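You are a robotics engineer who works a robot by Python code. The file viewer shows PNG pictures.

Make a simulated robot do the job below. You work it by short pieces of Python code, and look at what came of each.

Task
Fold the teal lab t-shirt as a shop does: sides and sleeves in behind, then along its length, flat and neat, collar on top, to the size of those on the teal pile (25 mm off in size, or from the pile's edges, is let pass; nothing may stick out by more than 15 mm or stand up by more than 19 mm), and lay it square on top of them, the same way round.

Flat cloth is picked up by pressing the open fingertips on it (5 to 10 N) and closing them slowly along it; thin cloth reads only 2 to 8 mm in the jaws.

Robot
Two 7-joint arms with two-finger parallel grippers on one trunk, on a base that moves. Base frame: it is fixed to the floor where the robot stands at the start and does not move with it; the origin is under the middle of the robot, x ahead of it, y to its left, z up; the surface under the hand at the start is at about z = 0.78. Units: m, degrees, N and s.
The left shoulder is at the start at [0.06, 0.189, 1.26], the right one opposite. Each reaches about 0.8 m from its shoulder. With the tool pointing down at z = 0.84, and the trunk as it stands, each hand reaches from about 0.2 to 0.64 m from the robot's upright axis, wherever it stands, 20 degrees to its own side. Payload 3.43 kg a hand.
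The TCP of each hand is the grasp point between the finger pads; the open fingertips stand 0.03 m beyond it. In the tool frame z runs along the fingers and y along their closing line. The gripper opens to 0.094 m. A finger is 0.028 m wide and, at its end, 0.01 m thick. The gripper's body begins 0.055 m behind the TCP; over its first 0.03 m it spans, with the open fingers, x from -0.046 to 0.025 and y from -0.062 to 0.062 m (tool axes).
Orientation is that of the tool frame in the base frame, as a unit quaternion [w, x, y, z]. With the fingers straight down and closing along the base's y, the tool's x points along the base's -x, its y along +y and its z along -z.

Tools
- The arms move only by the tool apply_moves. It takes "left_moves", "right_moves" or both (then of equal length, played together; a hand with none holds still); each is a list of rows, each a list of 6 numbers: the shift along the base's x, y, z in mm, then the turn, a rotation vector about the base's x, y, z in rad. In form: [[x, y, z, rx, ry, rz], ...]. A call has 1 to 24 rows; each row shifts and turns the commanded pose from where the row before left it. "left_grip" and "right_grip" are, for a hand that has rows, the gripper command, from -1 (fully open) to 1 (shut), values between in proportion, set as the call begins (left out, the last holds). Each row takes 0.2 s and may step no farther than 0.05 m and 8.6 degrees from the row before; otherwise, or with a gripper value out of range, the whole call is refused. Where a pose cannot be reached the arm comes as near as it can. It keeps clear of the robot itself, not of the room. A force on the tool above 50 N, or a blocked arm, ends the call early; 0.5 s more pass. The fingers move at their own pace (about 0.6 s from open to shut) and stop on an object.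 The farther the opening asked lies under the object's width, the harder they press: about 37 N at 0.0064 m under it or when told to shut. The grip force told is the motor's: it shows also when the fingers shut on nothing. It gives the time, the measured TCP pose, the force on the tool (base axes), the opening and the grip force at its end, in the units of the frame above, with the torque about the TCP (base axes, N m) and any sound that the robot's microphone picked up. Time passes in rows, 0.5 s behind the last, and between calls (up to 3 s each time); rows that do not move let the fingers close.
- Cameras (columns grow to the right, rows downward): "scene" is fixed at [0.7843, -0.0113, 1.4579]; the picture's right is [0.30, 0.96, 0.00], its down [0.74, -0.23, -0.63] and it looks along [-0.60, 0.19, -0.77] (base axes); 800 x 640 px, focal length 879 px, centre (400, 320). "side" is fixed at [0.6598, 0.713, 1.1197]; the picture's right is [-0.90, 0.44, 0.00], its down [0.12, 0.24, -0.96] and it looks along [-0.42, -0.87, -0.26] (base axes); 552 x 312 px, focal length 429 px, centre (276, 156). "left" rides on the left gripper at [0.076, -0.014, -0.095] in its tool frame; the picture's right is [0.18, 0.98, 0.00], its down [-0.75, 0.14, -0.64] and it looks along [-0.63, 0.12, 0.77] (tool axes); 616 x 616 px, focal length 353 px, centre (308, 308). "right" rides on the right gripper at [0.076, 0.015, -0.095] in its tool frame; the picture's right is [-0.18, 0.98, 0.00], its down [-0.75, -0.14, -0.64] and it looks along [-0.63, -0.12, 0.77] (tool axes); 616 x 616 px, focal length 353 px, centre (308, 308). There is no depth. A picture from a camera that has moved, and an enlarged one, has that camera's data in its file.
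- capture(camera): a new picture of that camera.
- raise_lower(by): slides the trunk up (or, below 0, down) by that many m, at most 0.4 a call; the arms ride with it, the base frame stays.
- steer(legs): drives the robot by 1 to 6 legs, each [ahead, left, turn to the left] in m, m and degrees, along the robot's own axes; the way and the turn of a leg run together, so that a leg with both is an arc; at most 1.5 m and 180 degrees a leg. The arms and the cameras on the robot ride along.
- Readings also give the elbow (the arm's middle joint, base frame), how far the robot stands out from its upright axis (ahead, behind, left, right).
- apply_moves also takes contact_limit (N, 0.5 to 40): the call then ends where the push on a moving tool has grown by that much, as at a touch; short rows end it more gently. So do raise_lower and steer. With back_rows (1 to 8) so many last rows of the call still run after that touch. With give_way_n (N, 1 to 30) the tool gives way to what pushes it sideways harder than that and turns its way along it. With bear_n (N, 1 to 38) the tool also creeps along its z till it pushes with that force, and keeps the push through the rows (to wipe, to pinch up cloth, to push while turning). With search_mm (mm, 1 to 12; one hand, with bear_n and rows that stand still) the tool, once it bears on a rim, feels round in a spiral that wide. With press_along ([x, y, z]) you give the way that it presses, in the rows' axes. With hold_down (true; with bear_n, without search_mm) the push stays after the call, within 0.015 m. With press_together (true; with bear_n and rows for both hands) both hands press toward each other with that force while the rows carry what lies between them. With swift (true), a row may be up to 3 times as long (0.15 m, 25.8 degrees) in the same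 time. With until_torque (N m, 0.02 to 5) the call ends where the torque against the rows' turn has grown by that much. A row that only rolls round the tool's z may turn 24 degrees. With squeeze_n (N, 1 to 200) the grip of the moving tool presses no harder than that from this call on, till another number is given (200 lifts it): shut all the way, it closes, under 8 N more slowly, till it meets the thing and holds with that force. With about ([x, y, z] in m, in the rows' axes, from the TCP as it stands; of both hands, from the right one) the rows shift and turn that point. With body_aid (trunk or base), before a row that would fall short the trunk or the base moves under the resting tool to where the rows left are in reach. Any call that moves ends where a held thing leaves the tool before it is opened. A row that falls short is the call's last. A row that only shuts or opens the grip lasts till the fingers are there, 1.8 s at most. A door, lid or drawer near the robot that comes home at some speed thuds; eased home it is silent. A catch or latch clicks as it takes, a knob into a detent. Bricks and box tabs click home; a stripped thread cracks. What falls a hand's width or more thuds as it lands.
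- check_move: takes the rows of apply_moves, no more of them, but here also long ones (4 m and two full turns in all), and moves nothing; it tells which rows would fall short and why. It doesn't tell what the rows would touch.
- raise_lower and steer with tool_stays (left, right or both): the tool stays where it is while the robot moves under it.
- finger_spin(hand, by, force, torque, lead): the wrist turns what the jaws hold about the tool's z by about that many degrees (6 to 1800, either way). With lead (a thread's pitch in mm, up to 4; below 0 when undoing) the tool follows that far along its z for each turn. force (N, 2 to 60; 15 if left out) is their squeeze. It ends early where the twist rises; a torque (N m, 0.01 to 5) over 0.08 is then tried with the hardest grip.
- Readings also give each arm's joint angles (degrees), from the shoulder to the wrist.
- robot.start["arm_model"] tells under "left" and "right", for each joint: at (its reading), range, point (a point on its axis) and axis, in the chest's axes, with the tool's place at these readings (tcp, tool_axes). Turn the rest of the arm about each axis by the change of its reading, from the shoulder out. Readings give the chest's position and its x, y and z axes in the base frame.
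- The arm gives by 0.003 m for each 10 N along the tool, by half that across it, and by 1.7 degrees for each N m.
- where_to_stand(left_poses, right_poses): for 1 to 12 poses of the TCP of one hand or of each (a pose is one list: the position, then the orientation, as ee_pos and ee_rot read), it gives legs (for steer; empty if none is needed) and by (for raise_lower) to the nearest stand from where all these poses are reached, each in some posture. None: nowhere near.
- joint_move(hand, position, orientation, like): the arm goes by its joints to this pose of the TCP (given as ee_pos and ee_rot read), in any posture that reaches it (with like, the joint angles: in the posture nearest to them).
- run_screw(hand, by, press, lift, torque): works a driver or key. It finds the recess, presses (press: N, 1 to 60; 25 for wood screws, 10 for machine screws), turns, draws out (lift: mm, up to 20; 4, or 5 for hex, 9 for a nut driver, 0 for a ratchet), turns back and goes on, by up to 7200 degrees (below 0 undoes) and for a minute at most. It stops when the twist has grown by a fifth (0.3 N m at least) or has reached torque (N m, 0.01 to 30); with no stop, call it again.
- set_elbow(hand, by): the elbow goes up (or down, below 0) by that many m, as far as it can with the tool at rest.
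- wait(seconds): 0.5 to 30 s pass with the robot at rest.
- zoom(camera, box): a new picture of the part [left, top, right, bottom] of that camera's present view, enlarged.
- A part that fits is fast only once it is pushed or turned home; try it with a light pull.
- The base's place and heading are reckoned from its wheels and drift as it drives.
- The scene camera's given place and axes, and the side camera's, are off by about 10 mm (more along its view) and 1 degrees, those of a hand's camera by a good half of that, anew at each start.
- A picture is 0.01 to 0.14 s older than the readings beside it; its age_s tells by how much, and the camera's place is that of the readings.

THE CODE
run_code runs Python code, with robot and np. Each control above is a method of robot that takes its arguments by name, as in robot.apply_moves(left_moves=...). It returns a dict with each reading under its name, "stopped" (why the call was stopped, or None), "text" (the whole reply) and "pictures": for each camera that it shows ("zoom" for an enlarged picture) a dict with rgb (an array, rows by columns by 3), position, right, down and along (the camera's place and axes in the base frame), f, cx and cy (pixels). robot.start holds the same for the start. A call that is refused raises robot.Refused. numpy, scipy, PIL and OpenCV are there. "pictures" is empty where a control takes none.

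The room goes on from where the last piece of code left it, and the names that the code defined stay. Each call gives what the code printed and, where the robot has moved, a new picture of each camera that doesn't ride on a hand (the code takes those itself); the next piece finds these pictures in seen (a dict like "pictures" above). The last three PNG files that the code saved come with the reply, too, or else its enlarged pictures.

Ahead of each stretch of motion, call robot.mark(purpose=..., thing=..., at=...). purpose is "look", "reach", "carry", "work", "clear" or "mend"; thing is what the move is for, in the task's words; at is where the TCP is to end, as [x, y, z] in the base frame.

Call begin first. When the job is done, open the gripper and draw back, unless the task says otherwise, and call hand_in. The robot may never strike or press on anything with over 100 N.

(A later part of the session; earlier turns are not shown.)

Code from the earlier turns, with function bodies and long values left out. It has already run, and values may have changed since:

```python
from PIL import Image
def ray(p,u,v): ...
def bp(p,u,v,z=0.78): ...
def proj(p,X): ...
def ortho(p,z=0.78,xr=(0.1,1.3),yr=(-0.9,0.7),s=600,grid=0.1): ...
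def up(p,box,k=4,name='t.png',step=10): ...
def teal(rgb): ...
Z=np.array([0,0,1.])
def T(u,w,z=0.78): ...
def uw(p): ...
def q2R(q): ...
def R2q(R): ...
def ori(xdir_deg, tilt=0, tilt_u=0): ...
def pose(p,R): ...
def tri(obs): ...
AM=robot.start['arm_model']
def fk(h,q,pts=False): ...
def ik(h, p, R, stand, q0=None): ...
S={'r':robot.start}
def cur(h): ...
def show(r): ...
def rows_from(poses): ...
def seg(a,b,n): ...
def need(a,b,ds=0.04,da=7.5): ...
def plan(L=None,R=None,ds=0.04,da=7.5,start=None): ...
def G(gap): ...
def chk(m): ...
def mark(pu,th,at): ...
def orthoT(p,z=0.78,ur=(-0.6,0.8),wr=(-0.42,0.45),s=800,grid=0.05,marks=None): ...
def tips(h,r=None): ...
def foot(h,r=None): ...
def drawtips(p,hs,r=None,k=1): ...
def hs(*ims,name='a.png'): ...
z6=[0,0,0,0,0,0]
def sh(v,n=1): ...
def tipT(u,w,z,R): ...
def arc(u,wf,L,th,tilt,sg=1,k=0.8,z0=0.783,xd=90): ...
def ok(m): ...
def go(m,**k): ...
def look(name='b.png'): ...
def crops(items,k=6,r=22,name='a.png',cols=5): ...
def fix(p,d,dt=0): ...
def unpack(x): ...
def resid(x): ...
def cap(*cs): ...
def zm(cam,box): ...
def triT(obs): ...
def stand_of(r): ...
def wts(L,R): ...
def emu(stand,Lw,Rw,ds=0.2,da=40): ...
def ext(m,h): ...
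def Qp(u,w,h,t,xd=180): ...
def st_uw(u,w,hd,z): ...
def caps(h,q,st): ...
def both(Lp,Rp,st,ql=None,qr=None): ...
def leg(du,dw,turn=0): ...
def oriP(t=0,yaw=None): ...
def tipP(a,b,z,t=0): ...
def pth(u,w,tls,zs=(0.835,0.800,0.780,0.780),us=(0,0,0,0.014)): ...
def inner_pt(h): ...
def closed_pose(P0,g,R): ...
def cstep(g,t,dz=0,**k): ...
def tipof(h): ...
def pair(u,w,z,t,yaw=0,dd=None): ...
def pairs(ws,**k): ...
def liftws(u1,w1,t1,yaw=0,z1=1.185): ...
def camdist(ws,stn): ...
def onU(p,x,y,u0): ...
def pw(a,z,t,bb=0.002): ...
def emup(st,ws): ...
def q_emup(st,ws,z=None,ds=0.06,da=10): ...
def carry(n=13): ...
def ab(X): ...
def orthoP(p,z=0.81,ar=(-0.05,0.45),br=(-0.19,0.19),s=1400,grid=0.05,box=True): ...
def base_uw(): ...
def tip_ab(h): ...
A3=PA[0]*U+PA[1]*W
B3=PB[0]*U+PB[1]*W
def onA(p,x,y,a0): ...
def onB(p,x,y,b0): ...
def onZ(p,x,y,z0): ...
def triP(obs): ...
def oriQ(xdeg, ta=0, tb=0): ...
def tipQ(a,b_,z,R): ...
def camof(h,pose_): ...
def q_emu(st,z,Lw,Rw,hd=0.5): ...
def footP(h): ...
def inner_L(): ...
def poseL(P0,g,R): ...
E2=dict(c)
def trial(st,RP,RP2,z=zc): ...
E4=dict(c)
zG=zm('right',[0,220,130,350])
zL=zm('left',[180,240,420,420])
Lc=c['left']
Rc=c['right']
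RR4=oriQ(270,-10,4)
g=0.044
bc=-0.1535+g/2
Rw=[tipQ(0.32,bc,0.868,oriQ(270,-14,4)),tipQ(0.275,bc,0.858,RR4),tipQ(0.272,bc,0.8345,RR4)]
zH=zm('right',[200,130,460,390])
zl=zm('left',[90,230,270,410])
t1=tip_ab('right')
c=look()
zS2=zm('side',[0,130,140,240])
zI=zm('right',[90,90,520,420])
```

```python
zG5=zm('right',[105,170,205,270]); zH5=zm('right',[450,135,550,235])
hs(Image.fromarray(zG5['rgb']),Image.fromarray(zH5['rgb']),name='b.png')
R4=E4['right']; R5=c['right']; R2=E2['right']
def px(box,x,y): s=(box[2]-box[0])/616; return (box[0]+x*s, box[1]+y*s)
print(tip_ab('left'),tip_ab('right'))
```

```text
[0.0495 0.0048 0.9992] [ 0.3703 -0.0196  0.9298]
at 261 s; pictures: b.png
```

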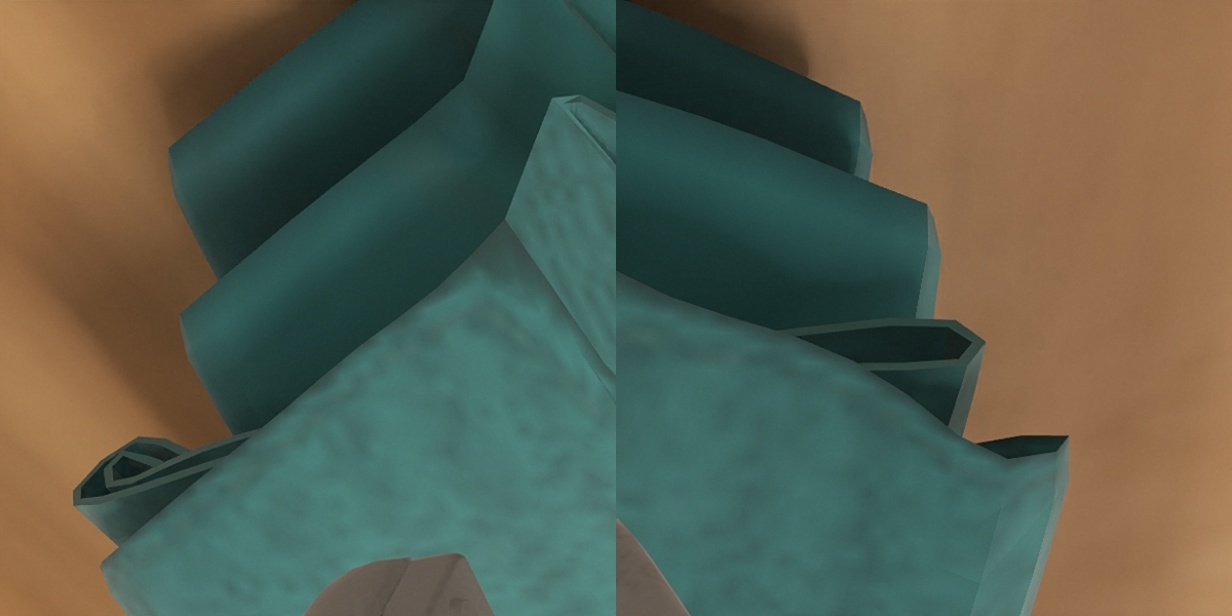

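```python
bG=[0,220,130,350]; bH=[260,200,400,340]
print('pile far',triP([(zG5,180,317),(R4,*px(bG,22,300))]))
print('pile near',triP([(zG5 if False else zH5,312,204),(R4,*px(bH,408,173))]))
print('lower far',triP([(zG5,169,151),(R4,*px(bG,0,164))]),'lower near',triP([(zH5,244,102),(R4,*px(bH,390,70))]))
print('hem far bottom',triP([(zG5,138,437),(R4,*px(bG,36,366))]))
print('hem far nose',onA(zG5,73,497,0.300),onZ(zG5,73,497,0.822))
print('shoulder far',triP([(zG5,101,568),(R4,*px(bG,-1,488))]))
print('hem near',triP([(zH5,369,343),(R4,*px(bH,437,285))]))
print('shoulder near',onA(zH5,452,437,0.307),onZ(zH5,452,437,0.8386))
print('tips mine',triP([(zG5,553,98),(R4,*px(bG,213,203))]),'pile',triP([(R5,190,157),(R4,*px(bG,182,52))]),triP([(R5,403,120),(R4,245,198)]))
```

```text
pile far (array([0.3221, 0.1317, 0.812 ]), [0.0004, 0.0004])
pile near (array([ 0.3217, -0.1381,  0.8128]), [0.0002, 0.0002])
lower far (array([0.3331, 0.1331, 0.7923]), [0.0006, 0.0006]) lower near (array([ 0.3223, -0.1365,  0.793 ]), [0.0004, 0.0004])
hem far bottom (array([0.3042, 0.1491, 0.8124]), [0.0007, 0.0007])
hem far nose [0.3001 0.1609 0.8169] [0.3042 0.156  0.822 ]
shoulder far (array([0.3027, 0.1472, 0.8356]), [0.0005, 0.0005])
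hem near (array([ 0.3149, -0.1408,  0.8283]), [0.0001, 0.0001])
shoulder near [ 0.307  -0.1487  0.8355] [ 0.3096 -0.147   0.8386]
tips mine (array([0.3485, 0.0654, 0.8201]), [0.0006, 0.0006]) pile (array([0.3588, 0.0685, 0.8007]), [0.0008, 0.0008]) (array([ 0.3571, -0.0766,  0.7984]), [0.0009, 0.0009])
at 261 s; pictures: none, as the robot has not moved
```

```python
zc=S['r']['chest position'][2]; hd=S['r']['robot x, y, heading'][2]
FP=oriQ(90,9,-9); FP2=oriQ(90,16,-5); RR2=oriQ(270,-15,1)
Lw=[tipQ(0.277,0.14,0.862,FP),tipQ(0.277,0.14,0.822,FP),tipQ(0.25,0.12,0.88,FP),tipQ(0.213,0.095,0.888,FP2)]
Rw=[tipQ(0.375,0.11,0.885,oriQ(270,-18,4))]*4; Rw2=[tipQ(0.32,0.11,0.86,RR2),tipQ(0.283,0.11,0.818,RR2),tipQ(0.283,0.07,0.818,RR2)]
for st in [(-0.19,-0.337),(-0.2,-0.337),(-0.17,-0.337)]:
    print(st,end=' '); emu(st_uw(st[0],st[1],hd,zc),Lw+[Lw[-1]]*3,Rw+Rw2,ds=0.04,da=8)
    both(Lw[1],Rw[0],st_uw(st[0],st[1],hd,zc),ql=[-25,60,8,75,0,20,-63],qr=S['r']['right_joint angles'])
    both(Lw[-1],Rw2[1],st_uw(st[0],st[1],hd,zc),ql=[-25,60,8,75,0,20,-63],qr=S['r']['right_joint angles'])
print(AM['right']['range'])
```

```text
(-0.19, -0.337) 18 rows: every row is in reach
  L [-19.  85.   0.  51.  15.  50. -78.] 0.0 R [   1.   57.   11.   88. -139.  -28.   49.] 0.0 min dist 0.116
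  L [ -11.   54.   18.   81.   32.   33. -104.] 0.0 R [ -13.   70.    8.   78. -144.  -25.   65.] 0.0 min dist 0.085
(-0.2, -0.337) 18 rows: every row is in reach
  L [-18.  83.   1.  53.  16.  49. -80.] 0.0 R [  -1.   56.   11.   88. -138.  -28.   49.] 0.0 min dist 0.106
  L [ -10.   53.   19.   82.   32.   32. -106.] 0.0 R [ -14.   70.    8.   78. -143.  -25.   66.] 0.0 min dist 0.086
(-0.17, -0.337) 19 rows: every row is in reach
  L [-20.  93. -12.  52.  15.  53. -76.] 0.6 R [   3.   58.   10.   87. -141.  -30.   48.] 0.0 min dist 0.117
  L [ -13.   55.   16.   79.   32.   33. -101.] 0.0 R [ -10.   70.    8.   78. -144.  -26.   64.] 0.0 min dist 0.086
[[-129.0, 129.0], [-18.0, 155.0], [-26.0, 95.0], [2.0, 147.0], [-164.0, 164.0], [-115.0, 55.0], [-172.0, 172.0]]
at 261 s; pictures: scene, side
```

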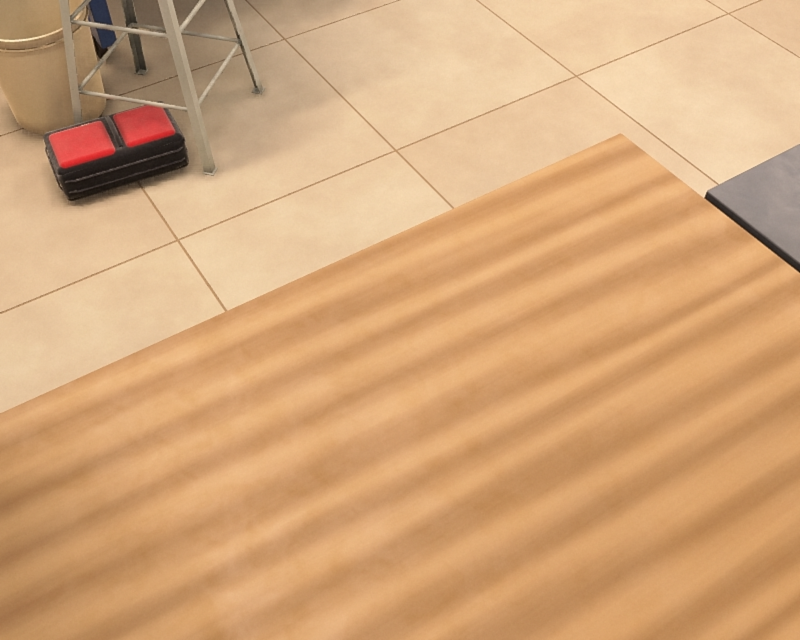

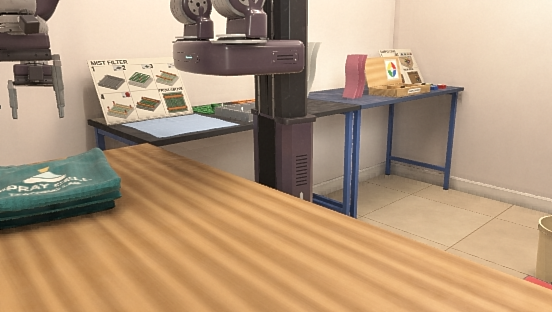

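```python
mark('mend','teal lab t-shirt',tipQ(0.277,0.14,0.828,FP)[0])
r=show(robot.steer(legs=[leg(*(np.array([-0.193,-0.340])-base_uw()))]))
print(base_uw(),tip_ab('left'),tip_ab('right'))
m=plan([tipQ(0.2,0.14,0.915,oriQ(90,6,-6)),tipQ(0.275,0.14,0.864,FP)],[tipQ(0.375,0.12,0.905,oriQ(270,-16,4)),tipQ(0.385,0.125,0.885,oriQ(270,-19,3))],ds=0.035)
r=go(m,left_grip=G(0.032))
c=cap('left','right')
print(np.round([[np.r_[ab(x),x[2]] for x in f] for f in tips('left',None)],3).tolist())
zH2=zm('right',[180,170,400,390])
hs(Image.fromarray(c['left']['rgb']),Image.fromarray(zH2['rgb']),name='b.png')
hs(orthoP(c['left'],z=0.835,ar=(0.18,0.36),br=(0.04,0.2),s=3400,grid=0.01),orthoP(c['right'],z=0.835,ar=(0.18,0.36),br=(0.04,0.2),s=3400,grid=0.01),name='a.png')
for h in ('left','right'): print(ab(np.array(c[h]['position'])),c[h]['position'][2])
```

```text
t 263.1 stopped None base [0.3367, -0.4403, 1.4] chest z 1.2238
  left uw [-0.1048  0.2095] z 1.0293 tip [-0.1028  0.2099] 0.9994 F [-0.1, 0.2, 0.1] gap 0.0938 gf 0.1 q [2.6, 42.2, 6.5, 91.5, -6.1, 39.8, -83.7]
  right uw [-0.4202  0.1266] z 0.9591 tip [-0.4141  0.1298] 0.9299 F [0.2, -1.1, 0.8] gap 0.0941 gf 0.1 q [-5.2, 50.8, 6.9, 93.5, -151.3, -27.3, 65.9]
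[-0.1925 -0.3401] [0.0353 0.1358 0.9994] [0.3559 0.1121 0.9299]
9 rows: every row is in reach
t 265.6 stopped None base [0.3366, -0.4403, 1.4] chest z 1.2239
  left uw [-0.3364  0.1767] z 0.8934 tip [-0.34    0.1711] 0.8641 F [0.1, 0.1, 0.1] gap 0.0318 gf 0.0 q [-18.0, 75.4, 2.4, 57.9, 15.1, 50.6, -78.9]
  right uw [-0.4546  0.1344] z 0.9135 tip [-0.4451  0.1377] 0.8852 F [0.4, -1.0, 1.4] gap 0.0941 gf 0.0 q [1.6, 60.0, 8.0, 83.9, -141.9, -32.5, 51.5]
[[[0.289, 0.124, 0.869], [0.261, 0.124, 0.865], [0.261, 0.114, 0.866], [0.289, 0.114, 0.87]], [[0.29, 0.155, 0.864], [0.262, 0.155, 0.859], [0.262, 0.165, 0.858], [0.29, 0.165, 0.862]]]
[0.1706 0.1361] 0.979236793655262
[0.5005 0.1034] 0.9729514055484006
at 266 s; pictures: scene, side, b.png, a.png
```

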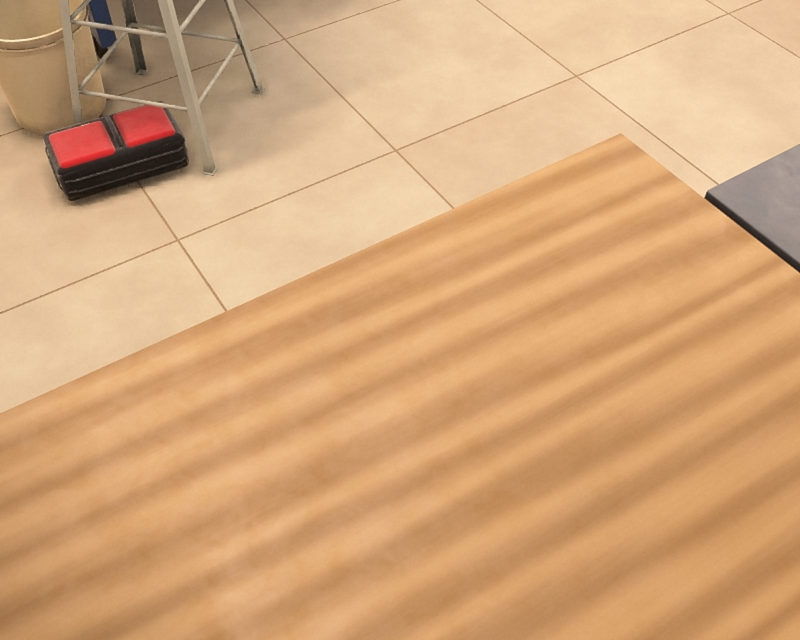

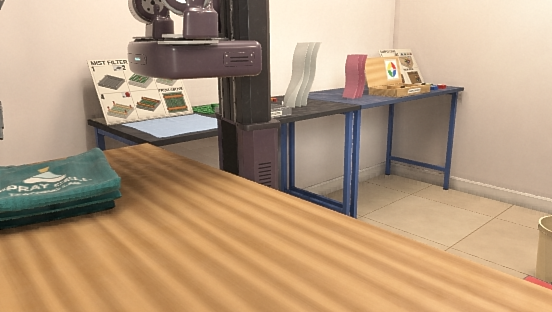

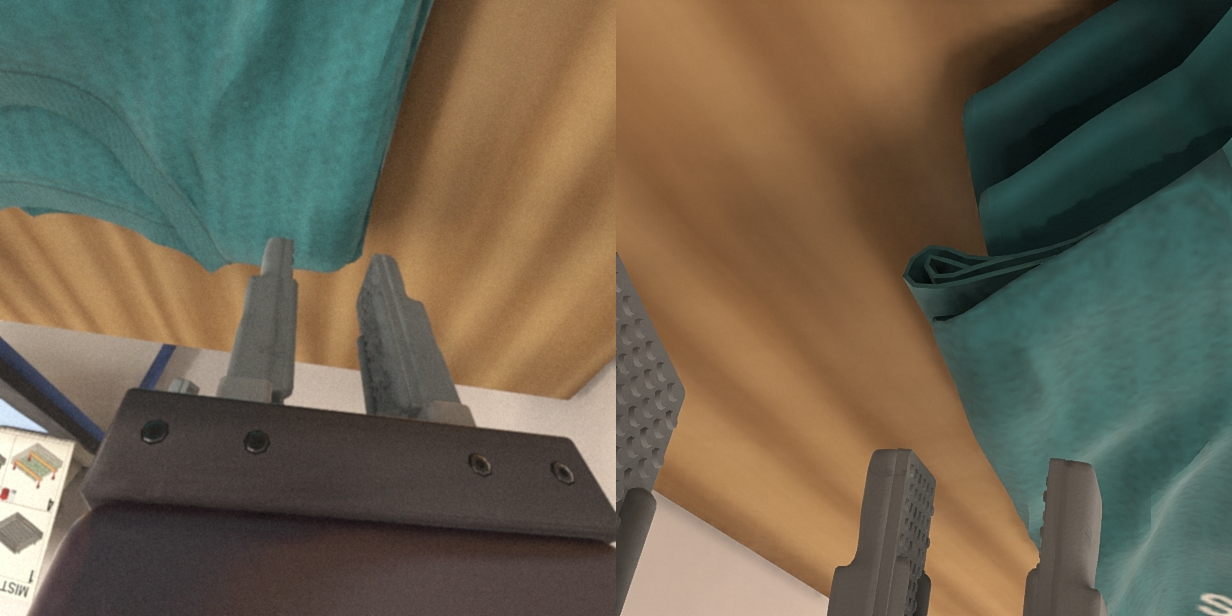

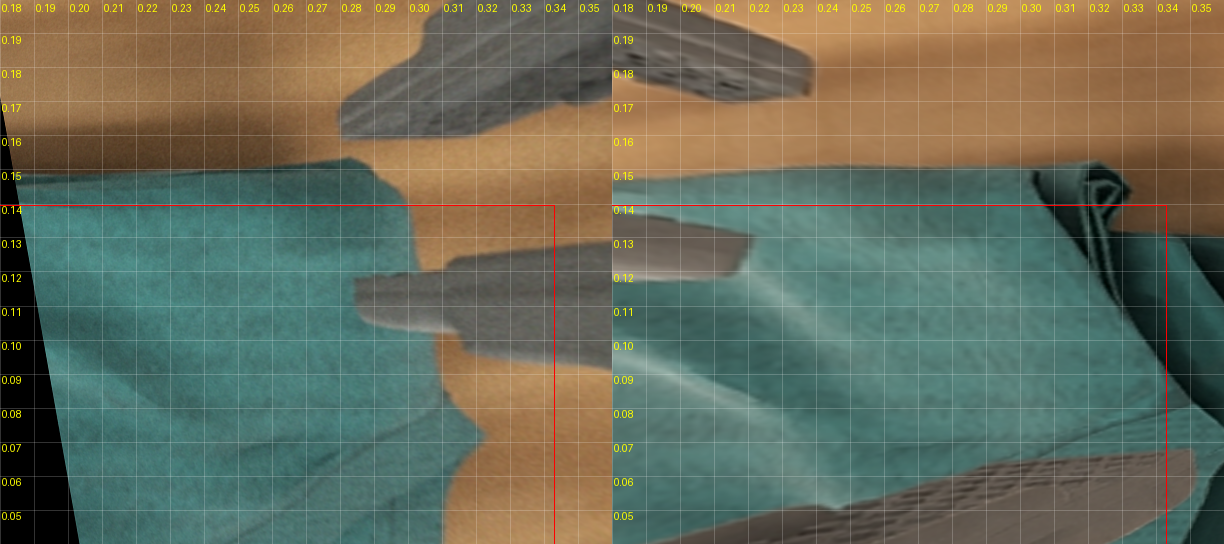

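```python
r=go(plan([tipQ(0.275,0.1395,0.843,FP),tipQ(0.275,0.1395,0.8275,FP)],None,ds=0.008),contact_limit=2)
print(tip_ab('left'))
r=go({'left_moves':sh(-0.001*Z-0.002*B3)},left_grip=G(0.017))
c=cap('left','right')
zH2=zm('right',[230,220,370,360]); zl=zm('left',[230,150,450,370])
hs(Image.fromarray(zl['rgb']),Image.fromarray(zH2['rgb']),name='b.png')
```

```text
5 rows: every row is in reach
t 267.6 stopped None base [0.3366, -0.4403, 1.4] chest z 1.2239
  left uw [-0.3357  0.177 ] z 0.8574 tip [-0.3394  0.1716] 0.8281 F [0.2, 0.2, 0.4] gap 0.0318 gf 0.1 q [-17.9, 80.9, 2.5, 53.6, 15.5, 48.9, -79.2]
  right uw [-0.4548  0.1344] z 0.9135 tip [-0.4454  0.1378] 0.8852 F [0.1, -0.8, 1.2] gap 0.0941 gf 0.1 q [1.6, 60.0, 8.0, 83.9, -141.9, -32.5, 51.5]
[0.275  0.14   0.8281]
1 rows: every row is in reach
t 268.4 stopped None base [0.3366, -0.4403, 1.4] chest z 1.2239
  left uw [-0.3349  0.1753] z 0.8562 tip [-0.3387  0.17  ] 0.8269 F [0.3, -0.2, 0.6] gap 0.0168 gf 0.1 q [-17.9, 80.7, 2.8, 54.0, 15.6, 48.5, -79.3]
  right uw [-0.4548  0.1344] z 0.9134 tip [-0.4454  0.1378] 0.8851 F [0.2, -0.6, 1.3] gap 0.0941 gf 0.0 q [1.6, 60.0, 8.0, 83.9, -141.9, -32.5, 51.6]
at 268 s; pictures: scene, side, b.png
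```

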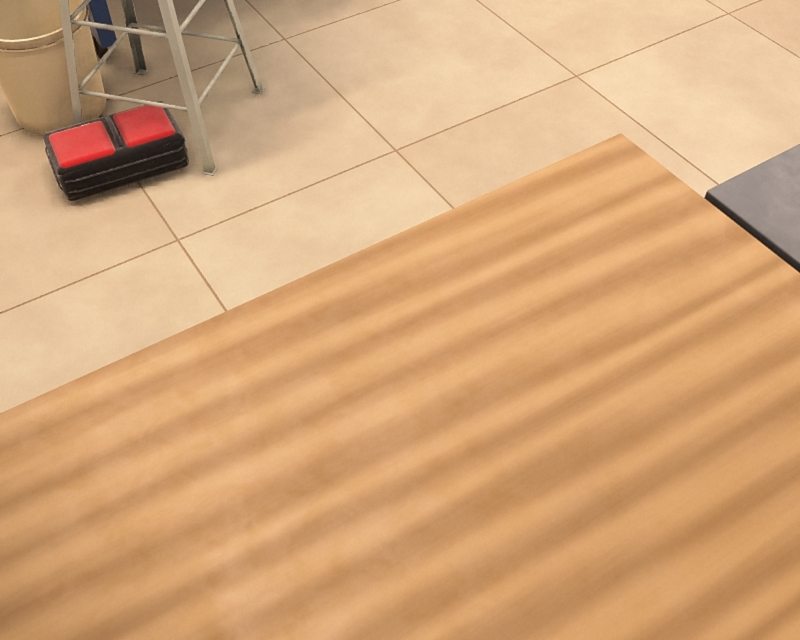

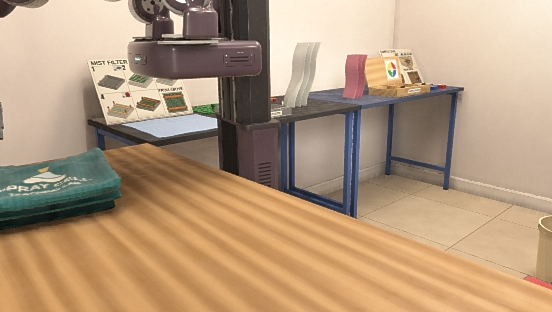

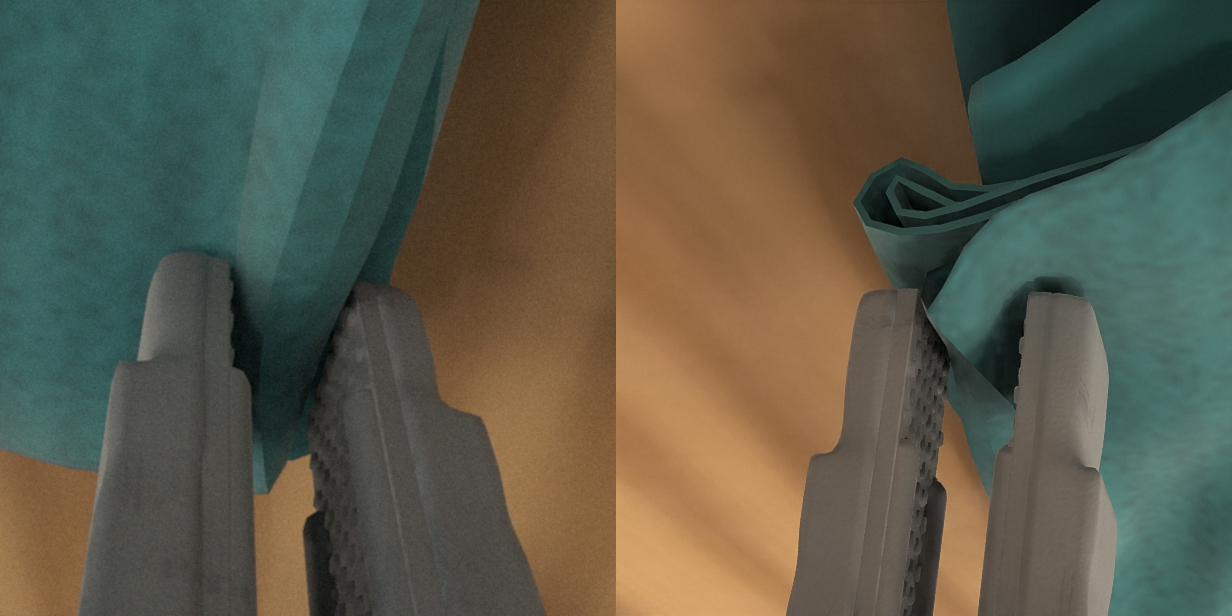

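```python
r=go({'left_moves':sh(0.0005*Z-0.002*B3)+[z6]*3},left_grip=1,squeeze_n=20)
GP=tip_ab('left'); print(GP)
r=go(plan([tipQ(GP[0]-0.004,GP[1]-0.003,GP[2]+0.018,FP)],None,ds=0.009))
c=cap('left','right')
zH2=zm('right',[230,220,370,360]); zl=zm('left',[230,150,450,370])
hs(Image.fromarray(zl['rgb']),Image.fromarray(zH2['rgb']),name='b.png')
```

```text
4 rows: every row is in reach
t 269.6 stopped None base [0.3366, -0.4403, 1.4] chest z 1.2239
  left uw [-0.3352  0.1733] z 0.857 tip [-0.339   0.1679] 0.8277 F [0.4, 0.6, 1.3] gap 0.0042 gf 37.3 q [-18.1, 80.0, 3.1, 54.8, 15.7, 48.0, -79.4]
  right uw [-0.4548  0.1344] z 0.9135 tip [-0.4454  0.1378] 0.8852 F [0.4, -1.0, 1.0] gap 0.0941 gf 0.1 q [1.6, 60.0, 8.0, 83.9, -141.9, -32.5, 51.6]
[0.2752 0.1363 0.8277]
3 rows: every row is in reach
t 270.6 stopped None base [0.3366, -0.4403, 1.4] chest z 1.2239
  left uw [-0.33    0.1706] z 0.8744 tip [-0.3337  0.1652] 0.8451 F [0.2, -0.3, 0.0] gap 0.0046 gf 18.9 q [-17.8, 75.7, 4.3, 58.9, 15.8, 47.2, -80.0]
  right uw [-0.4548  0.1344] z 0.9135 tip [-0.4454  0.1378] 0.8852 F [0.1, -0.7, 1.2] gap 0.0941 gf 0.0 q [1.6, 60.0, 7.9, 83.9, -141.9, -32.5, 51.6]
at 271 s; pictures: scene, side, b.png
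```

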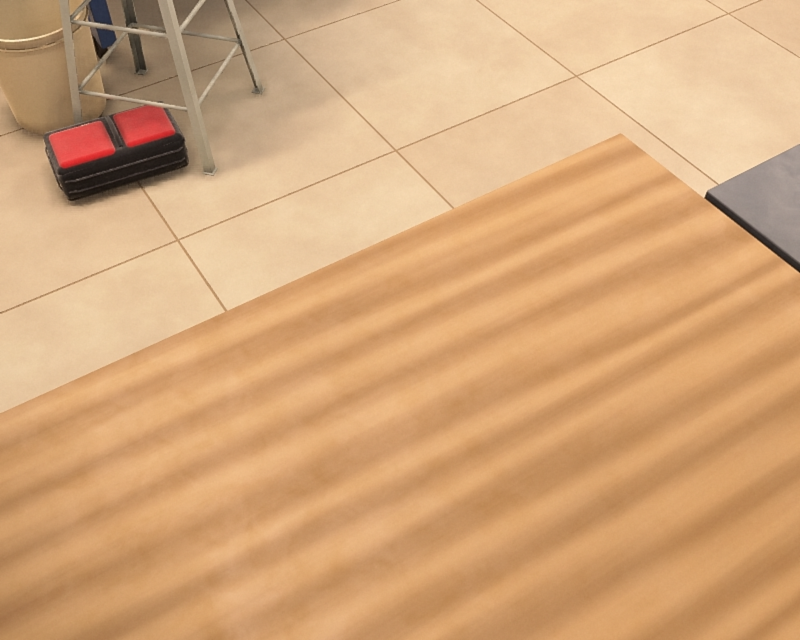

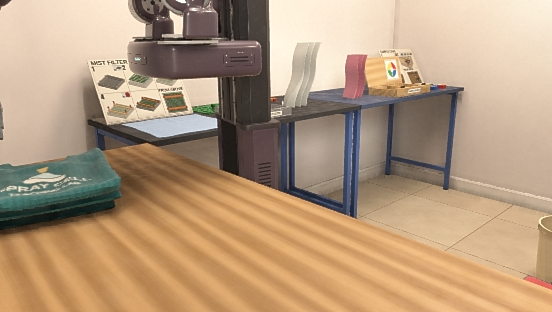

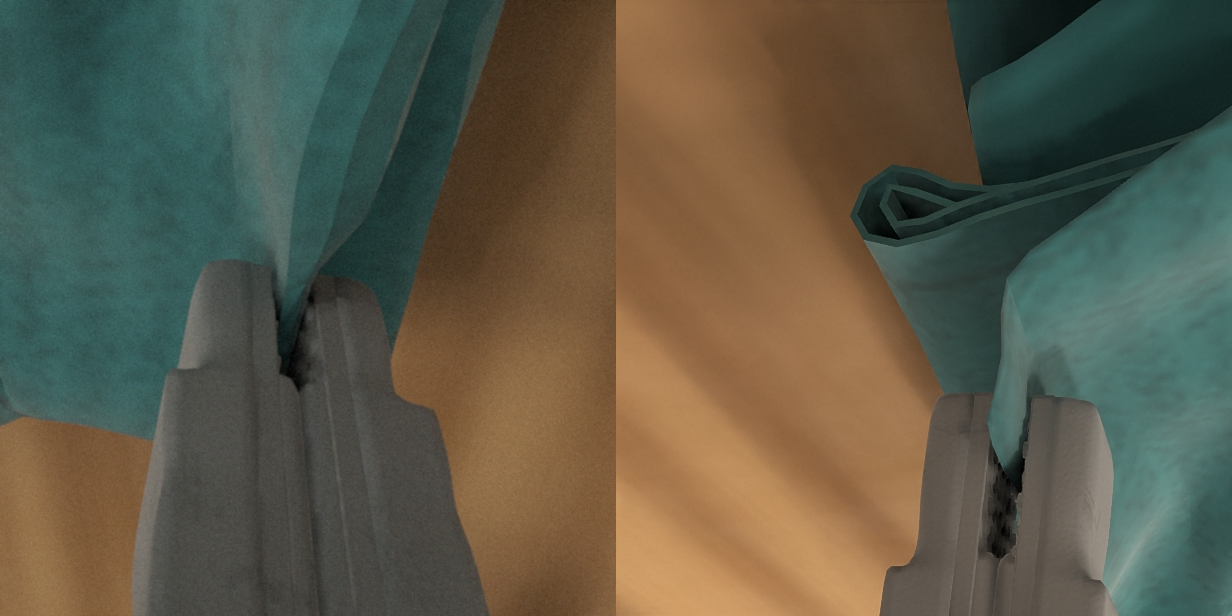

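```python
Lw=[tipQ(0.263,0.126,0.863,oriQ(90,11,-8)),tipQ(0.243,0.109,0.879,oriQ(90,14,-6)),tipQ(0.214,0.089,0.885,FP2)]
Rw=[tipQ(0.375,0.122,0.88,oriQ(270,-18,3)),tipQ(0.362,0.118,0.873,oriQ(270,-17,2)),tipQ(0.345,0.115,0.865,oriQ(270,-16,1))]
r=go(plan(Lw,Rw,ds=0.014),right_grip=G(0.012))
c=look()
print(tip_ab('left'),tip_ab('right'))
hs(orthoP(c['left'],z=0.822,ar=(0.16,0.36),br=(0.0,0.18),s=3000,grid=0.02),orthoP(c['right'],z=0.822,ar=(0.16,0.36),br=(0.0,0.18),s=3000,grid=0.02),name='a.png')
```

```text
8 rows: every row is in reach
t 272.7 stopped None base [0.3366, -0.4403, 1.4] chest z 1.2239
  left uw [-0.2615  0.1358] z 0.914 tip [-0.2692  0.1317] 0.8853 F [0.1, 0.0, 0.0] gap 0.0046 gf 18.9 q [-10.2, 53.1, 17.2, 83.9, 34.0, 31.3, -106.6]
  right uw [-0.4115  0.1327] z 0.8933 tip [-0.4034  0.1347] 0.8645 F [0.3, -1.0, 1.2] gap 0.0123 gf 0.1 q [-5.0, 62.3, 7.9, 83.7, -145.5, -29.2, 60.3]
[0.2129 0.0883 0.8853] [0.3445 0.115  0.8645]
at 273 s; pictures: scene, side, b.png, a.png
```

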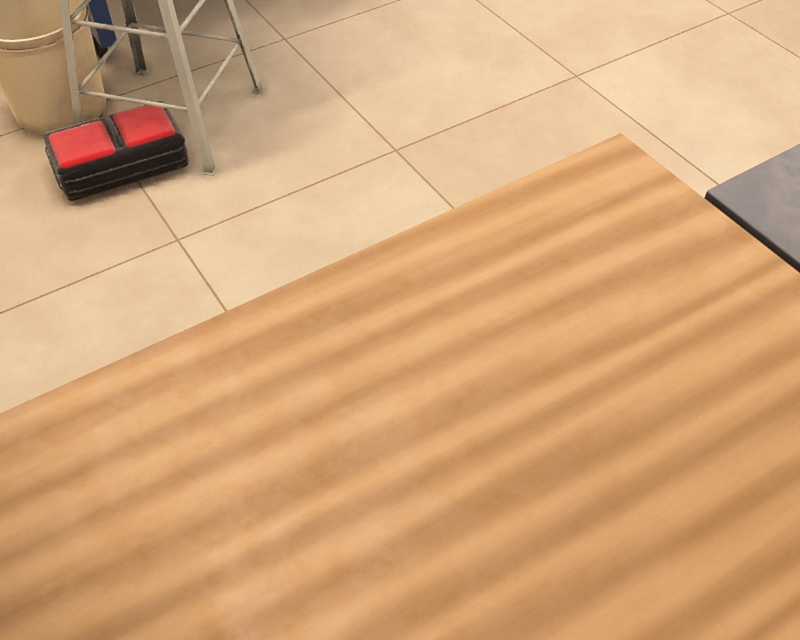

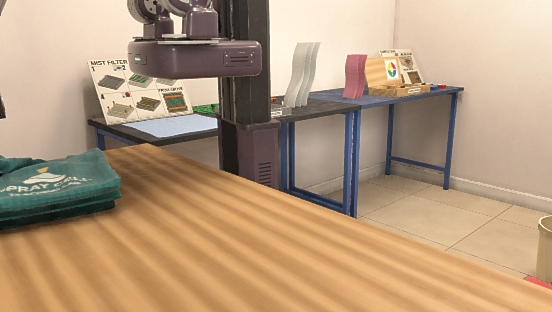

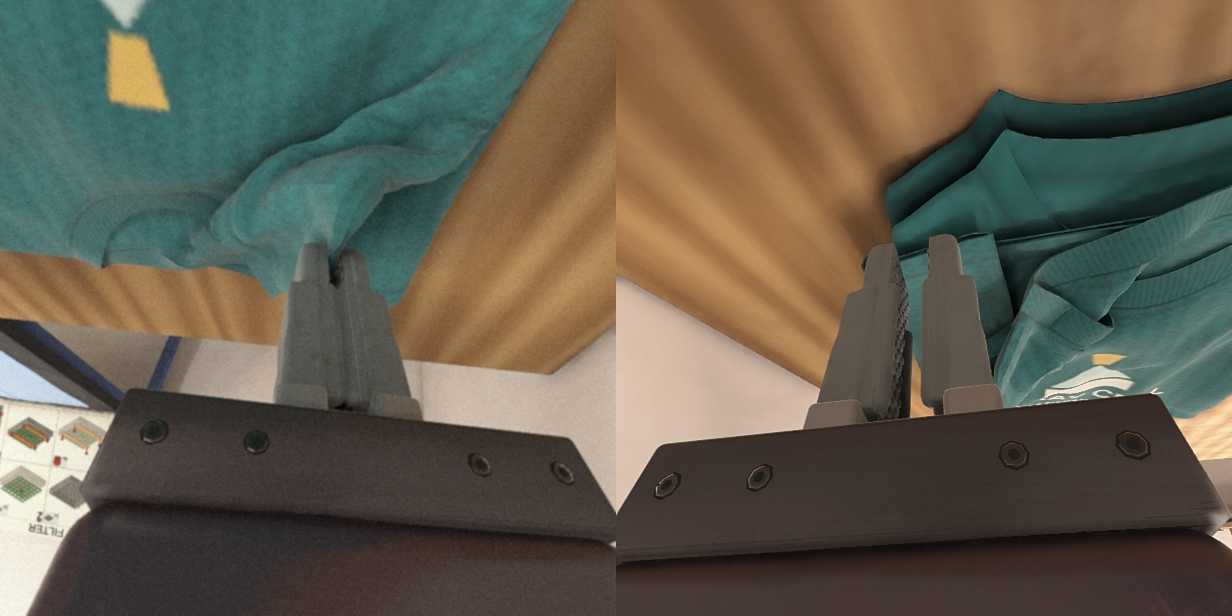

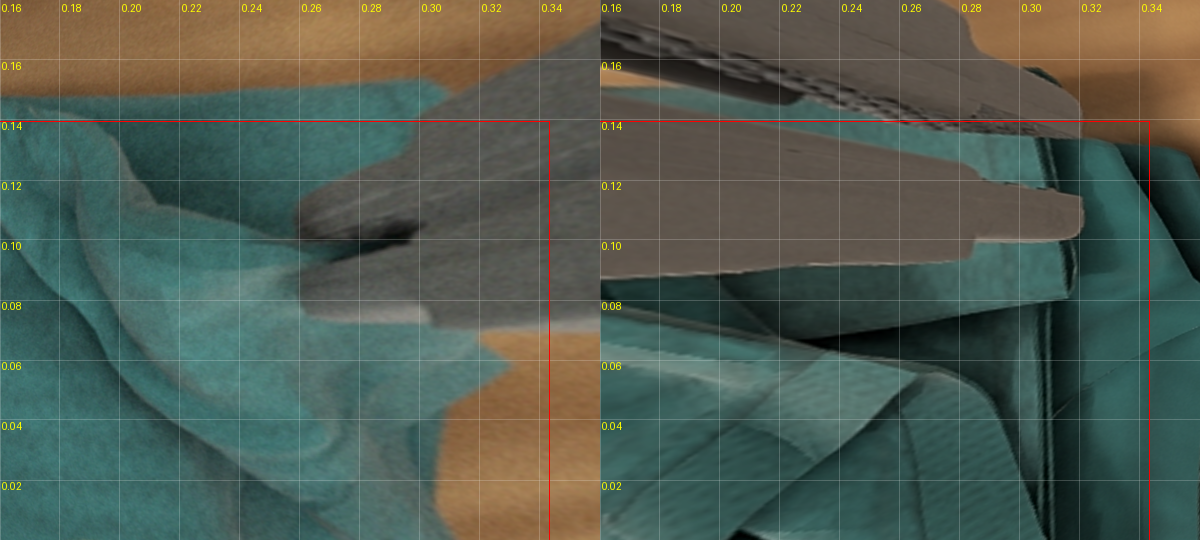

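```python
RR2=oriQ(270,-14,-1)
r=go(plan(None,[tipQ(0.305,0.11,0.845,RR2),tipQ(0.283,0.107,0.834,RR2)],ds=0.025))
r=go(plan(None,[tipQ(0.283,0.107,0.814,RR2)],ds=0.005),contact_limit=1.5)
print(tip_ab('right'))
r=go({'right_moves':sh(-0.014*B3-0.002*A3,4)})
print(tip_ab('right'))
c=cap('left','right')
zH2=zm('right',[160,110,460,410]); zl=zm('left',[230,150,530,450])
hs(Image.fromarray(zl['rgb']),Image.fromarray(zH2['rgb']),name='b.png')
hs(orthoP(c['left'],z=0.822,ar=(0.14,0.36),br=(0.02,0.18),s=2800,grid=0.02),orthoP(c['right'],z=0.822,ar=(0.14,0.36),br=(0.02,0.18),s=2800,grid=0.02),name='a.png')
```

```text
3 rows: every row is in reach
t 274.0 stopped None base [0.3366, -0.4403, 1.4] chest z 1.2239
  left uw [-0.2618  0.136 ] z 0.914 tip [-0.2695  0.1319] 0.8853 F [0.3, -0.1, -0.1] gap 0.0046 gf 19.9 q [-10.3, 53.2, 17.1, 83.8, 33.9, 31.3, -106.4]
  right uw [-0.3488  0.1368] z 0.8632 tip [-0.3417  0.1374] 0.8341 F [0.1, -0.8, 0.5] gap 0.0123 gf 0.1 q [-13.8, 68.1, 6.6, 79.3, -149.9, -28.1, 72.3]
5 rows: every row is in reach
t 275.2 stopped stopped in row 4 (right hand): the force on the tool changed by as much as was asked; the commanded pose now lies on the row's line, as far along as the tool got base [0.3366, -0.4403, 1.5] chest z 1.2239
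  left uw [-0.2621  0.1364] z 0.9136 tip [-0.2698  0.1322] 0.8849 F [0.0, 0.0, -0.1] gap 0.0046 gf 19.3 q [-10.3, 53.3, 17.1, 83.8, 33.9, 31.3, -106.4]
  right uw [-0.3492  0.1371] z 0.8559 tip [-0.3421  0.1377] 0.8268 F [0.0, -0.3, 2.2] gap 0.0123 gf 0.0 q [-13.8, 69.3, 6.7, 78.2, -149.5, -27.9, 71.7]
[0.2836 0.1071 0.8268]
4 rows: every row is in reach
t 276.6 stopped None base [0.3366, -0.4403, 1.4] chest z 1.2239
  left uw [-0.2622  0.1361] z 0.9137 tip [-0.2698  0.1319] 0.885 F [0.0, 0.1, 0.0] gap 0.0046 gf 20.0 q [-10.3, 53.2, 17.1, 83.8, 33.9, 31.3, -106.4]
  right uw [-0.3441  0.1237] z 0.8561 tip [-0.3369  0.1244] 0.827 F [1.0, -0.7, 1.5] gap 0.0123 gf 0.1 q [-14.4, 67.0, 8.6, 81.4, -146.3, -25.3, 69.4]
[0.2809 0.0931 0.827 ]
at 277 s; pictures: scene, side, b.png, a.png
```

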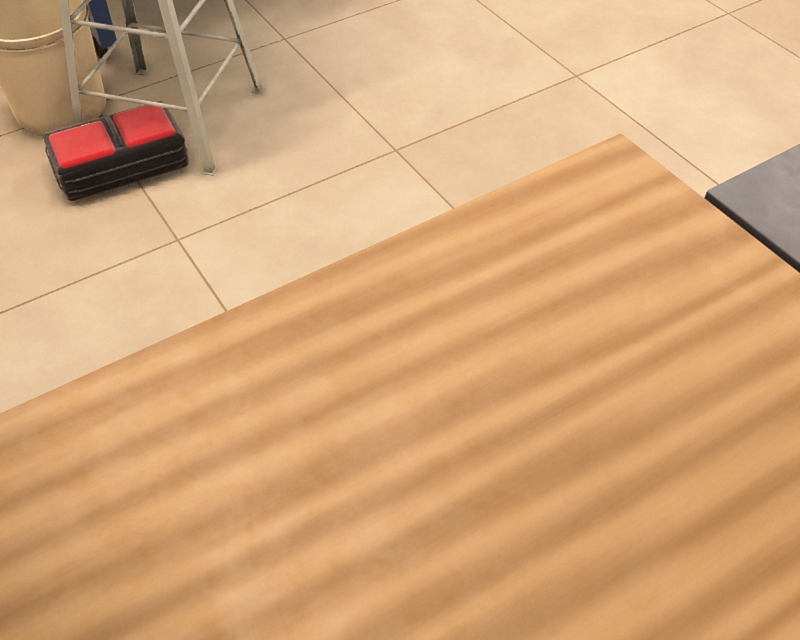

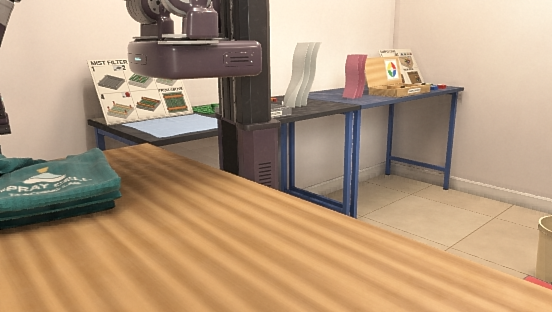

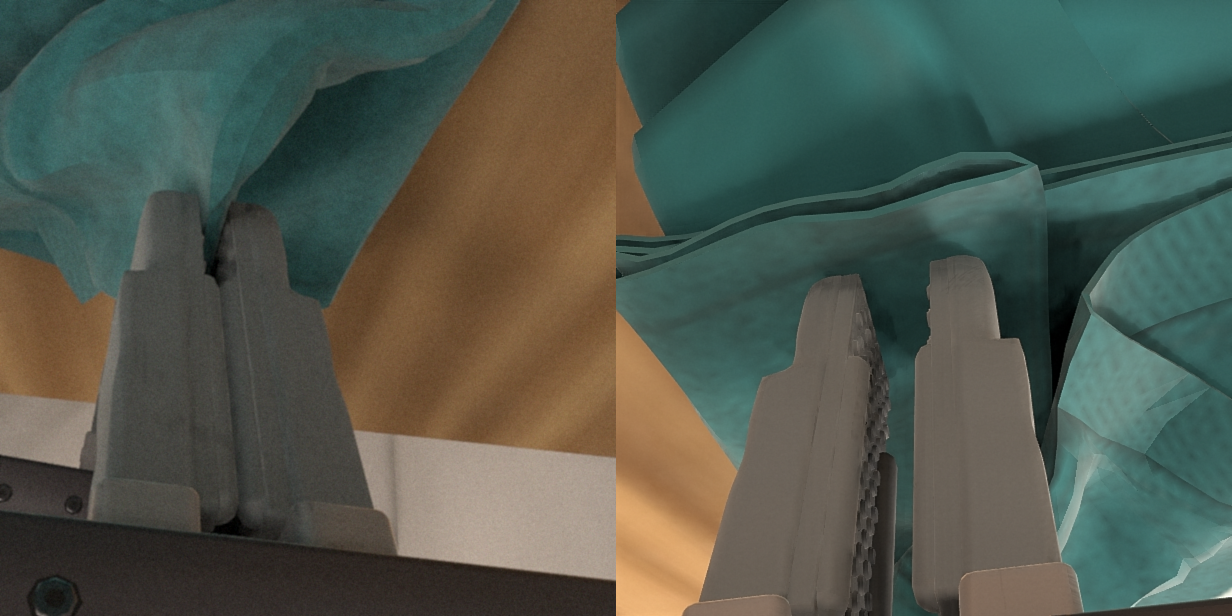

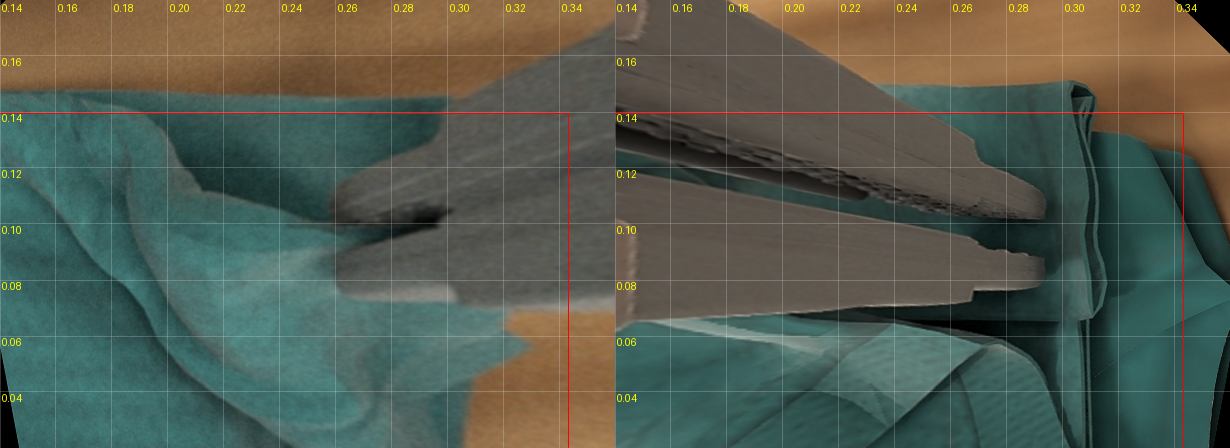

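```python
r=go({'right_moves':sh(-0.013*B3-0.002*A3,4)})
t0=tip_ab('right'); print(t0)
mark('clear','teal lab t-shirt',tipQ(0.385,0.11,0.885,oriQ(270,-19,3))[0])
r=go(plan(None,[tipQ(t0[0]+0.004,t0[1]+0.002,0.842,RR2),tipQ(0.325,0.097,0.862,oriQ(270,-16,1))],ds=0.018))
r=go(plan(None,[tipQ(0.385,0.11,0.885,oriQ(270,-19,3))],ds=0.024),right_grip=-1)
c=cap('left','right')
zH2=zm('right',[190,150,430,390]); zl=zm('left',[230,50,580,400])
hs(Image.fromarray(zl['rgb']),Image.fromarray(zH2['rgb']),name='b.png')
hs(orthoP(c['left'],z=0.822,ar=(0.10,0.36),br=(0.02,0.18),s=2400,grid=0.02),orthoP(c['right'],z=0.822,ar=(0.10,0.36),br=(0.02,0.18),s=2400,grid=0.02),name='a.png')
```

```text
4 rows: every row is in reach
t 277.8 stopped None base [0.3366, -0.4403, 1.4] chest z 1.2239
  left uw [-0.2622  0.1361] z 0.9137 tip [-0.2698  0.1319] 0.885 F [0.2, -0.1, -0.2] gap 0.0046 gf 19.5 q [-10.3, 53.2, 17.1, 83.8, 33.9, 31.3, -106.4]
  right uw [-0.3403  0.1115] z 0.8558 tip [-0.3332  0.1122] 0.8267 F [1.1, -0.9, 1.5] gap 0.0123 gf 0.1 q [-14.9, 65.0, 10.5, 84.0, -143.1, -23.2, 66.5]
[0.2794 0.0804 0.8267]
4 rows: every row is in reach
t 279.2 stopped None base [0.3366, -0.4403, 1.4] chest z 1.2239
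  left uw [-0.2623  0.1361] z 0.9137 tip [-0.2699  0.132 ] 0.885 F [0.3, 0.0, 0.0] gap 0.0046 gf 19.7 q [-10.3, 53.2, 17.1, 83.8, 33.9, 31.3, -106.4]
  right uw [-0.3889  0.1182] z 0.8909 tip [-0.3807  0.1203] 0.8621 F [0.3, -0.7, 1.3] gap 0.0123 gf 0.0 q [-7.6, 59.2, 11.4, 86.8, -140.4, -25.7, 56.8]
3 rows: every row is in reach
t 280.3 stopped None base [0.3366, -0.4403, 1.5] chest z 1.2239
  left uw [-0.2625  0.1361] z 0.9137 tip [-0.2701  0.1319] 0.885 F [0.4, -0.1, -0.1] gap 0.0046 gf 19.7 q [-10.3, 53.2, 17.1, 83.8, 33.9, 31.3, -106.4]
  right uw [-0.4526  0.1192] z 0.9136 tip [-0.4433  0.1223] 0.8853 F [0.1, -0.7, 1.1] gap 0.0941 gf 0.0 q [1.8, 57.1, 11.0, 86.3, -140.1, -30.8, 49.3]
at 280 s; pictures: scene, side, b.png, a.png
```

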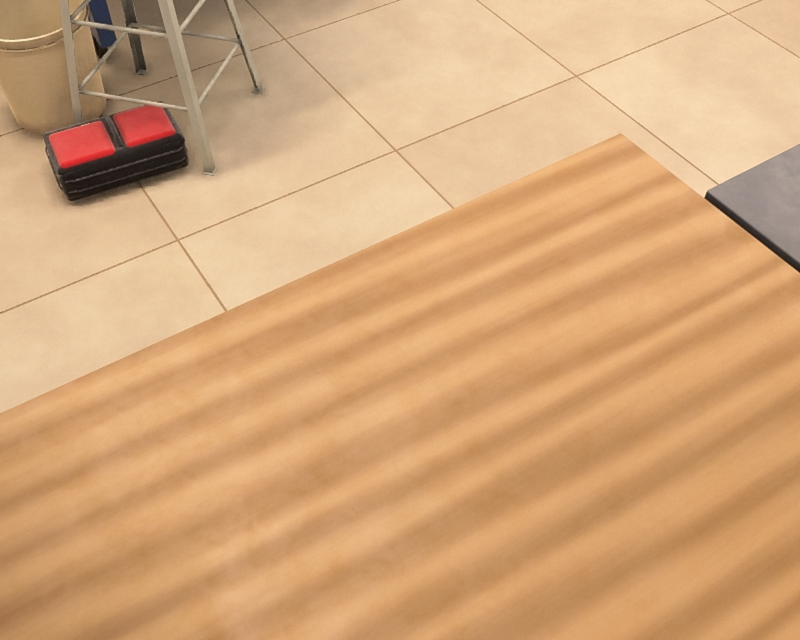

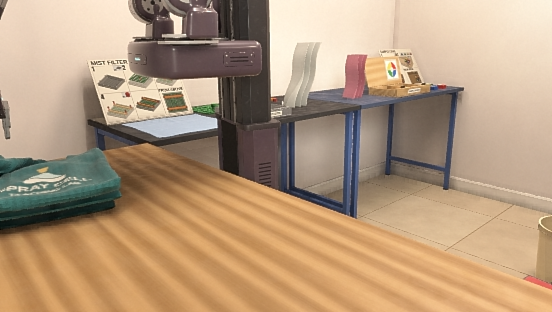

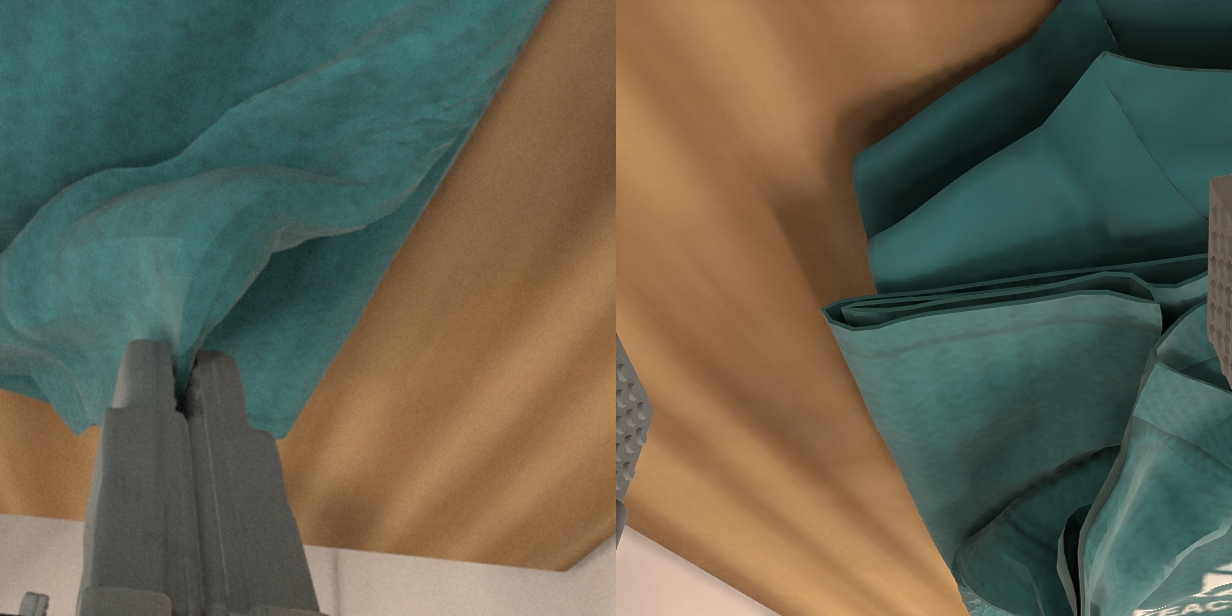

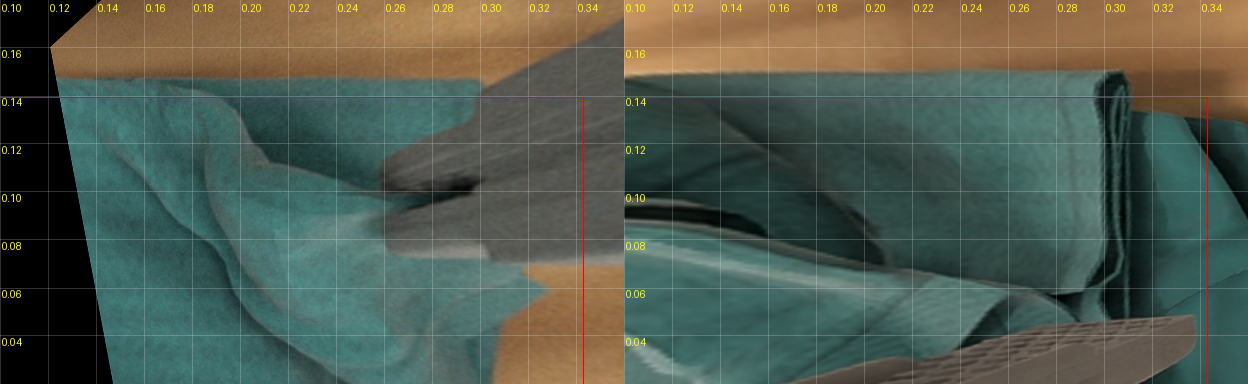

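```python
Lw=[tipQ(0.243,0.106,0.879,oriQ(90,14,-6)),tipQ(0.265,0.121,0.862,oriQ(90,11,-8)),tipQ(0.275,0.128,0.846,FP),tipQ(0.277,0.130,0.835,FP)]
mark('carry','teal lab t-shirt',Lw[-1][0])
r=go(plan(Lw,None,ds=0.014))
print(tip_ab('left'))
c=look()
zH2=zm('right',[220,190,440,410]); zl=zm('left',[150,100,450,400])
hs(Image.fromarray(zl['rgb']),Image.fromarray(zH2['rgb']),name='a.png')
```

```text
9 rows: every row is in reach
t 282.6 stopped None base [0.3366, -0.4403, 1.4] chest z 1.2239
  left uw [-0.3359  0.1669] z 0.8644 tip [-0.3398  0.1615] 0.8351 F [0.5, 0.2, 0.9] gap 0.0046 gf 20.2 q [-18.4, 77.0, 5.0, 57.3, 16.4, 46.7, -80.0]
  right uw [-0.4528  0.1192] z 0.9135 tip [-0.4435  0.1224] 0.8852 F [0.0, -0.8, 0.9] gap 0.0941 gf 0.1 q [1.8, 57.1, 11.0, 86.3, -140.1, -30.7, 49.3]
[0.2771 0.1301 0.8351]
at 283 s; pictures: scene, side, b.png, a.png
```

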